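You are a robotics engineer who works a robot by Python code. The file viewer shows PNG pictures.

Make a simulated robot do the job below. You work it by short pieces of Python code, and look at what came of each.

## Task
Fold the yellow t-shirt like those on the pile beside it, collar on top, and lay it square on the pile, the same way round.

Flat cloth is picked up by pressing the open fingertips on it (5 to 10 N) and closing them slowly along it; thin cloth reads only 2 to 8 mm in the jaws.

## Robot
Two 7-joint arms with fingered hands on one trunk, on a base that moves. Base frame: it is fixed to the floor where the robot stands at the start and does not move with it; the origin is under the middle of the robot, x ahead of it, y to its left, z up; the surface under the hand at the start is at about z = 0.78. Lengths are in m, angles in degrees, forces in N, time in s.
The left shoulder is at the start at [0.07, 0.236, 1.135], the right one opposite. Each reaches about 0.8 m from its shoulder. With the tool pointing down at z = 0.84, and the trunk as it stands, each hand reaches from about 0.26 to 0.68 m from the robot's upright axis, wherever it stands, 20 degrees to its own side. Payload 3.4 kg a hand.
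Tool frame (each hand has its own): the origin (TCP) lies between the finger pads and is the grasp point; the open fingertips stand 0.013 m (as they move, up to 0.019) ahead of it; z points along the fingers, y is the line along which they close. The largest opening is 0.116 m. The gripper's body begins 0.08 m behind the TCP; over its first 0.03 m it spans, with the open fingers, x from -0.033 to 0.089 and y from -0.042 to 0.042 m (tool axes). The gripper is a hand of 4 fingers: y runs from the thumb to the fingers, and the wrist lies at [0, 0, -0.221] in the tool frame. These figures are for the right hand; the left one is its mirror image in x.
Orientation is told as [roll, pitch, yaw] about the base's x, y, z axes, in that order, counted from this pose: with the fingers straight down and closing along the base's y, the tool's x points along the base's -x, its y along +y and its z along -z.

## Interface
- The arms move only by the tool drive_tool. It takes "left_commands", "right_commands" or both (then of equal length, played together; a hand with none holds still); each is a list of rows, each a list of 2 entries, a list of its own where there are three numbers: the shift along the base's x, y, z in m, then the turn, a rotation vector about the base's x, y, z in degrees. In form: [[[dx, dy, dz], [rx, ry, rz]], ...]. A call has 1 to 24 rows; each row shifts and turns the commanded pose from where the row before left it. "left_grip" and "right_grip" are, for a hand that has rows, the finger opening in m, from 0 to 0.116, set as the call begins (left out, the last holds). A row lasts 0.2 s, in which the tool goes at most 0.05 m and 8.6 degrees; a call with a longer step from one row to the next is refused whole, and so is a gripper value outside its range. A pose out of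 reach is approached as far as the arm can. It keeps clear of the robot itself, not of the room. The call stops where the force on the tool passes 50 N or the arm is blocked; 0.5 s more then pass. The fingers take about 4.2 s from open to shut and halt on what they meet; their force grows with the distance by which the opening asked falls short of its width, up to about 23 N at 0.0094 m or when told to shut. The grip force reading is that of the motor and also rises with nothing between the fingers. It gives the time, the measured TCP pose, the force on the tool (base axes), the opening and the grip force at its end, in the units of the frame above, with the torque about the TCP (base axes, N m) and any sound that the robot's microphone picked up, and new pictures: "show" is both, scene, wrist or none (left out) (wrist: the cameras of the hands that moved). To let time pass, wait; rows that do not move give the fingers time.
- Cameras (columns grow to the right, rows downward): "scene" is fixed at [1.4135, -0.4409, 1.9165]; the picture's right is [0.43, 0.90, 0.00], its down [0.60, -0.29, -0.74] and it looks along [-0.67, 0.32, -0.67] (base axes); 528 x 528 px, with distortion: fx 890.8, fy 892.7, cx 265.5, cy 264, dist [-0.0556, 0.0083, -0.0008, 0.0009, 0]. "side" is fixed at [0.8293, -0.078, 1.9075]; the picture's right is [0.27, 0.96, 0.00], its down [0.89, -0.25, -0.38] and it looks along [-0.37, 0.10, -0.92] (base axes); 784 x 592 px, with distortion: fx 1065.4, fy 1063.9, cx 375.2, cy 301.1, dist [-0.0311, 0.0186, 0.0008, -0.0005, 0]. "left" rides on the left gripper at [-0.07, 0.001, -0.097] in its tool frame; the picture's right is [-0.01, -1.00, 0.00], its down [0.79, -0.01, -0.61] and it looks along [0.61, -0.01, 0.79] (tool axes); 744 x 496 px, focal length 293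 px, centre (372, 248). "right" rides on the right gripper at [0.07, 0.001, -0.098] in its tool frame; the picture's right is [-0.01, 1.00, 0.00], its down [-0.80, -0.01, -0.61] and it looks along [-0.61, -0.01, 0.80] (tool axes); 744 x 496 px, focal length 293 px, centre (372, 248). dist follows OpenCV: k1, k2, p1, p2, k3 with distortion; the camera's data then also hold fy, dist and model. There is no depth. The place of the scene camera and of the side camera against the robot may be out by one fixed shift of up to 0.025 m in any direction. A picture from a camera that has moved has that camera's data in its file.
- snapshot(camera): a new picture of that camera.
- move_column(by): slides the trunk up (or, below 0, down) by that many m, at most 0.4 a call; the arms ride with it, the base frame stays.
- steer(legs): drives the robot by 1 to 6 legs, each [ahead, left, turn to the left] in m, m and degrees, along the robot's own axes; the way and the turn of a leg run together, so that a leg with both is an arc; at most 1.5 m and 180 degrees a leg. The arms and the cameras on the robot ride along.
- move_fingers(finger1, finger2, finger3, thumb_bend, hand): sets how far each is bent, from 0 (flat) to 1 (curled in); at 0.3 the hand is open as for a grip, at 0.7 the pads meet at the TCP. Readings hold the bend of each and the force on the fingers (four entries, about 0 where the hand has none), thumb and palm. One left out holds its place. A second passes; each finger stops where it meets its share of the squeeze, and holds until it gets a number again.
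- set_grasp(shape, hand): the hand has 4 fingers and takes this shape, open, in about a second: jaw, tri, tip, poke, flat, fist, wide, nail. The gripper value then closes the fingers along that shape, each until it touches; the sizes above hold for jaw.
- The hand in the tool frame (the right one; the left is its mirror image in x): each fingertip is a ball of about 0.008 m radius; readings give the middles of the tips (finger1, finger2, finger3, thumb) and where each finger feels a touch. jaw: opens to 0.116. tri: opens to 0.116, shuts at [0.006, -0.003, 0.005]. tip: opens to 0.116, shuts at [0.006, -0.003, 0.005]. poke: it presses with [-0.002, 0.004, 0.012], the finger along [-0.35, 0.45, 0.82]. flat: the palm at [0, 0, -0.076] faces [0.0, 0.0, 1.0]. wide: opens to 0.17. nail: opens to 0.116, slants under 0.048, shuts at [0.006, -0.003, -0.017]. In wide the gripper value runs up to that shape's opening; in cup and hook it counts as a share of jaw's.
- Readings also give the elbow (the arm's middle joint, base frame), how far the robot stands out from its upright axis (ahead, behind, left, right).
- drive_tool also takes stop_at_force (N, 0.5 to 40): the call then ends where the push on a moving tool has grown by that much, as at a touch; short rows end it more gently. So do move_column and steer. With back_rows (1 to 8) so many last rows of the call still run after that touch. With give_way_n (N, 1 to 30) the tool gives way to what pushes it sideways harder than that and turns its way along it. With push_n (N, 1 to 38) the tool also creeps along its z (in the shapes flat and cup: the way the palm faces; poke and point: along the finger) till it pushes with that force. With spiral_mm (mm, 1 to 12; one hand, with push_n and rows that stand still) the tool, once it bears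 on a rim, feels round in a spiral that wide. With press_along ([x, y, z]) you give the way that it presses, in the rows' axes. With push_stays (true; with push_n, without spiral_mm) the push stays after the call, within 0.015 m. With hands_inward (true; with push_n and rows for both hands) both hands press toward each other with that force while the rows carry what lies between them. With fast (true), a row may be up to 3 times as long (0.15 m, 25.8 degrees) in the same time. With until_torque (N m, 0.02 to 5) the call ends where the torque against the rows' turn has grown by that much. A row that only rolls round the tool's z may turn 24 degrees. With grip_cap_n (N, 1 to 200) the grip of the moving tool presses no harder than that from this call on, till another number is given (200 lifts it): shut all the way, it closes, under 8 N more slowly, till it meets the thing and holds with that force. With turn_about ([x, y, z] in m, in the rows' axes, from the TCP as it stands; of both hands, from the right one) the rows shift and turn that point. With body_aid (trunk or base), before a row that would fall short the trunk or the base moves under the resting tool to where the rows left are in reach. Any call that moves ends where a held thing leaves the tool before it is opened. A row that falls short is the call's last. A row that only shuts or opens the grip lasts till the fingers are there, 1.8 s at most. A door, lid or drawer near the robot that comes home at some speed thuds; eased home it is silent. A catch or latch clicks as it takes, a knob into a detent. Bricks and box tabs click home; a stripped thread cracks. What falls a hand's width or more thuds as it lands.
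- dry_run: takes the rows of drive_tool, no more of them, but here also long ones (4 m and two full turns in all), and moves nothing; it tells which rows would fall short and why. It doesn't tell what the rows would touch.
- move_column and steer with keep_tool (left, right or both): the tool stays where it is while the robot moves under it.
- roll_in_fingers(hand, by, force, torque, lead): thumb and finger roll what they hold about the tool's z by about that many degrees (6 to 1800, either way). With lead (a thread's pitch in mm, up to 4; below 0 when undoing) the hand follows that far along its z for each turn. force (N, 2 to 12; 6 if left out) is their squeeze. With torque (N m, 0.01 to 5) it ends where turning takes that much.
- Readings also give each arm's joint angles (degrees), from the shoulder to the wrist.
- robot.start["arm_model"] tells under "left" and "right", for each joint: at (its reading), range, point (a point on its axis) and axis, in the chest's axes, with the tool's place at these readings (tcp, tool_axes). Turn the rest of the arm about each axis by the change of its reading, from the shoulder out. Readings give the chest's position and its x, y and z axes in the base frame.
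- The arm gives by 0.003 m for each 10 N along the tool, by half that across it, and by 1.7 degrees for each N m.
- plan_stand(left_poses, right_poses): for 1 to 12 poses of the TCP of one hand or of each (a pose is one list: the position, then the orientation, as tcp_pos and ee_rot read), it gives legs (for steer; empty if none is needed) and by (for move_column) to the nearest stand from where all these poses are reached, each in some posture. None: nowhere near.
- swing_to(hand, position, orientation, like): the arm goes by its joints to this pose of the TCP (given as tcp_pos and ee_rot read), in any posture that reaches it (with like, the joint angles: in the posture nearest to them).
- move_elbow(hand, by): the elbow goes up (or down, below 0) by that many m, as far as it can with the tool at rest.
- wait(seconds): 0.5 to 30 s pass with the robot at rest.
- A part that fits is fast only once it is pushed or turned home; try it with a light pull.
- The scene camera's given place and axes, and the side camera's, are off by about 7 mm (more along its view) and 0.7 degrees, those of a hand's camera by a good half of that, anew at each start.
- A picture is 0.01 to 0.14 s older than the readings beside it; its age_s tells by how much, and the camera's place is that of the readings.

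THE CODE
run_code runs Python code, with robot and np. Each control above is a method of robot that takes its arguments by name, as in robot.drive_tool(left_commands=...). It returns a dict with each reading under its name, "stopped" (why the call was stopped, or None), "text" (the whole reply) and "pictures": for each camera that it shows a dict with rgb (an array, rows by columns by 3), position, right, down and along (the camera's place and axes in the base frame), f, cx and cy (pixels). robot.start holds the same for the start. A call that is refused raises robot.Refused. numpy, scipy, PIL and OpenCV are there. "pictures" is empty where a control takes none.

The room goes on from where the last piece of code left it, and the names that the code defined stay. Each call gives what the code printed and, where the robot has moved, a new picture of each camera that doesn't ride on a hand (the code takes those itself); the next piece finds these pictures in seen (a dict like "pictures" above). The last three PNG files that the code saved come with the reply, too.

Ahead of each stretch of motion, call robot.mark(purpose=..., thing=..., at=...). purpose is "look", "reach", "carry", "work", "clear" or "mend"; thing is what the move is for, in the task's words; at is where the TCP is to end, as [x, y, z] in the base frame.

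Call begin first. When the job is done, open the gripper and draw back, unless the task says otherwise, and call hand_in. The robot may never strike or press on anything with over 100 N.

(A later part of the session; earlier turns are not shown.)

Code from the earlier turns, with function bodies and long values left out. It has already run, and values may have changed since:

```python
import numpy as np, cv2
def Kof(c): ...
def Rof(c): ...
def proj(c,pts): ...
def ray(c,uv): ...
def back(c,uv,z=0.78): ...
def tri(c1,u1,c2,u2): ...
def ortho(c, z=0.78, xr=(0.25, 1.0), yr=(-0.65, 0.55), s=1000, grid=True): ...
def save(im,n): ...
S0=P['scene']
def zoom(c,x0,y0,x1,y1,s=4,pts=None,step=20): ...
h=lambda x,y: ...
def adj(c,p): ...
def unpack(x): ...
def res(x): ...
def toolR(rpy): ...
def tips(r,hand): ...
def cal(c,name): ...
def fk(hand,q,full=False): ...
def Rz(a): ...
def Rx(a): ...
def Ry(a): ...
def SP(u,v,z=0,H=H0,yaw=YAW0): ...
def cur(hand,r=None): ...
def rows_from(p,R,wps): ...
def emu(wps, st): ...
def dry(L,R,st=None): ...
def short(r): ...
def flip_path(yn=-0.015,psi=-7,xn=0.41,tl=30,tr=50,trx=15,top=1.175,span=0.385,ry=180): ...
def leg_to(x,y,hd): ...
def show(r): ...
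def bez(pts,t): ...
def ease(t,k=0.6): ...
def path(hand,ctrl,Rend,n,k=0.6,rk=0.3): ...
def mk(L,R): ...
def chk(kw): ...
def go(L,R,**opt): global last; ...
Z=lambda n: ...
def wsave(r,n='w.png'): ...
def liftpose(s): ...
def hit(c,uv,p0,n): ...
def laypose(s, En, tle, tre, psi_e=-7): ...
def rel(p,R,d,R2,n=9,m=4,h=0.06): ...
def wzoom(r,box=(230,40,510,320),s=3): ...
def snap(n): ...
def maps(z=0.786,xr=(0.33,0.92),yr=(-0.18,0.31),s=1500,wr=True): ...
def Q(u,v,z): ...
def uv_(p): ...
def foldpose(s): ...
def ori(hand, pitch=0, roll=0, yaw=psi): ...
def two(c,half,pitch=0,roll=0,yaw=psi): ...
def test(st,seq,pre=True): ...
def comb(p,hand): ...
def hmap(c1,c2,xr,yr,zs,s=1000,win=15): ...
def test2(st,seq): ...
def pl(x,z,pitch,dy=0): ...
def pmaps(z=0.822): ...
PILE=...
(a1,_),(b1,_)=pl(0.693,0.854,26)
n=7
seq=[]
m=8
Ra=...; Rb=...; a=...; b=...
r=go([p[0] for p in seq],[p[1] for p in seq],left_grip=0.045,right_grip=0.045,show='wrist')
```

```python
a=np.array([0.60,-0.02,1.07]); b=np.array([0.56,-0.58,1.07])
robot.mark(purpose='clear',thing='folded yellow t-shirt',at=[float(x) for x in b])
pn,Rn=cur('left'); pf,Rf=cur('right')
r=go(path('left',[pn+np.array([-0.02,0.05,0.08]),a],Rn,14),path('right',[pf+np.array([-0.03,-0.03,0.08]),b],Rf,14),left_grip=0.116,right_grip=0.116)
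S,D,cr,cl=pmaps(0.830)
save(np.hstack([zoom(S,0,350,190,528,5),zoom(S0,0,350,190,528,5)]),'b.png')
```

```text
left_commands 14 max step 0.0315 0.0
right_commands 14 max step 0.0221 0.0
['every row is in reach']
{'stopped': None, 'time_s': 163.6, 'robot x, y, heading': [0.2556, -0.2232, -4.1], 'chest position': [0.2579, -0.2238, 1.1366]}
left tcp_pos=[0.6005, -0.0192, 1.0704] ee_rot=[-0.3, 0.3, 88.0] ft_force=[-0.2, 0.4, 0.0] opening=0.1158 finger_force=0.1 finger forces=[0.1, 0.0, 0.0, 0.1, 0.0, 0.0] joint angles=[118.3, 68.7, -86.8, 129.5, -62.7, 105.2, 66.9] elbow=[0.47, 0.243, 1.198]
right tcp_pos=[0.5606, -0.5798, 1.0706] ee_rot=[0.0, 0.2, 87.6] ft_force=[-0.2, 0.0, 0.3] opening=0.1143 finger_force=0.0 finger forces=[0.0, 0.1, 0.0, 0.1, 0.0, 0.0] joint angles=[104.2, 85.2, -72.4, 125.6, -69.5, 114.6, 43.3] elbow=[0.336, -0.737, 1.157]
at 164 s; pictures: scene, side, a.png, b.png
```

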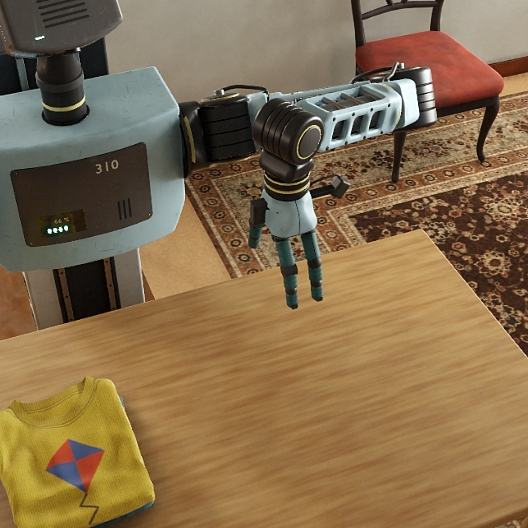

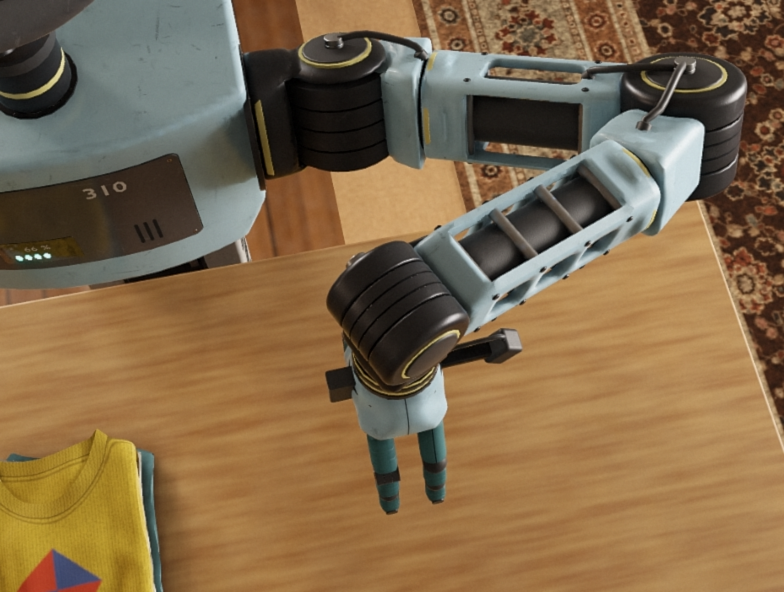

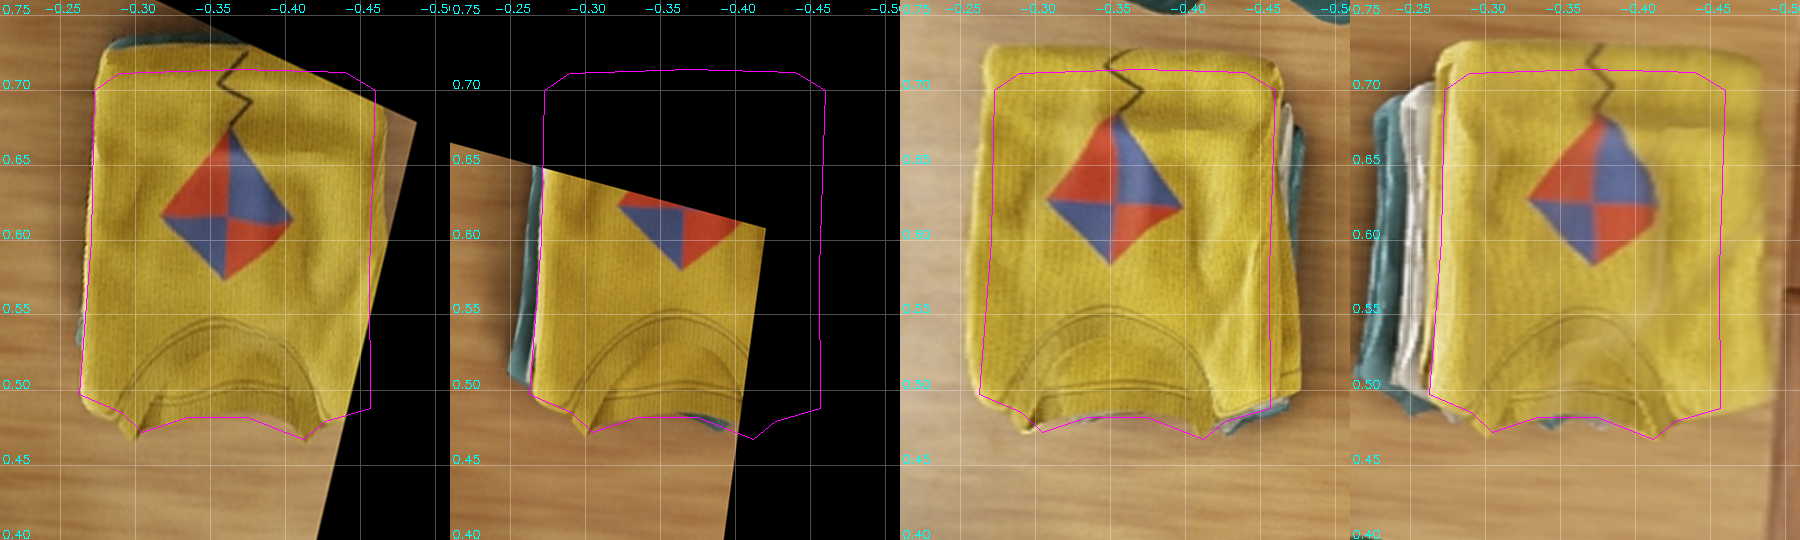

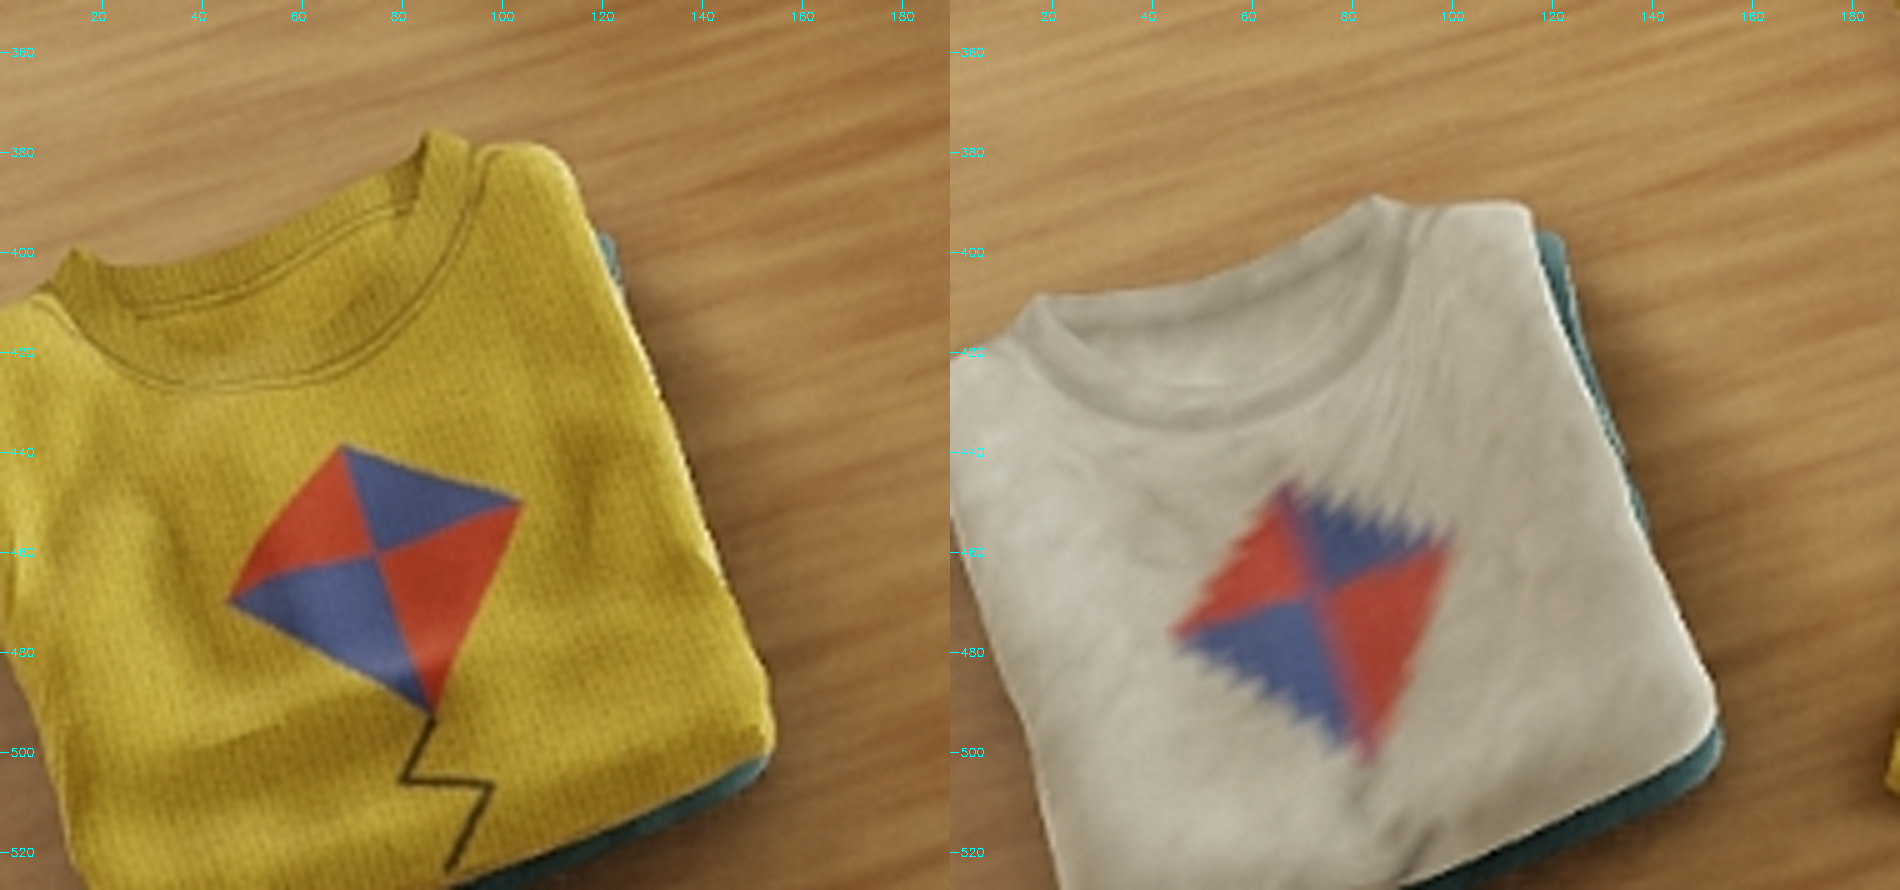

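Request:
hand_in()

```text
Handed in.
```

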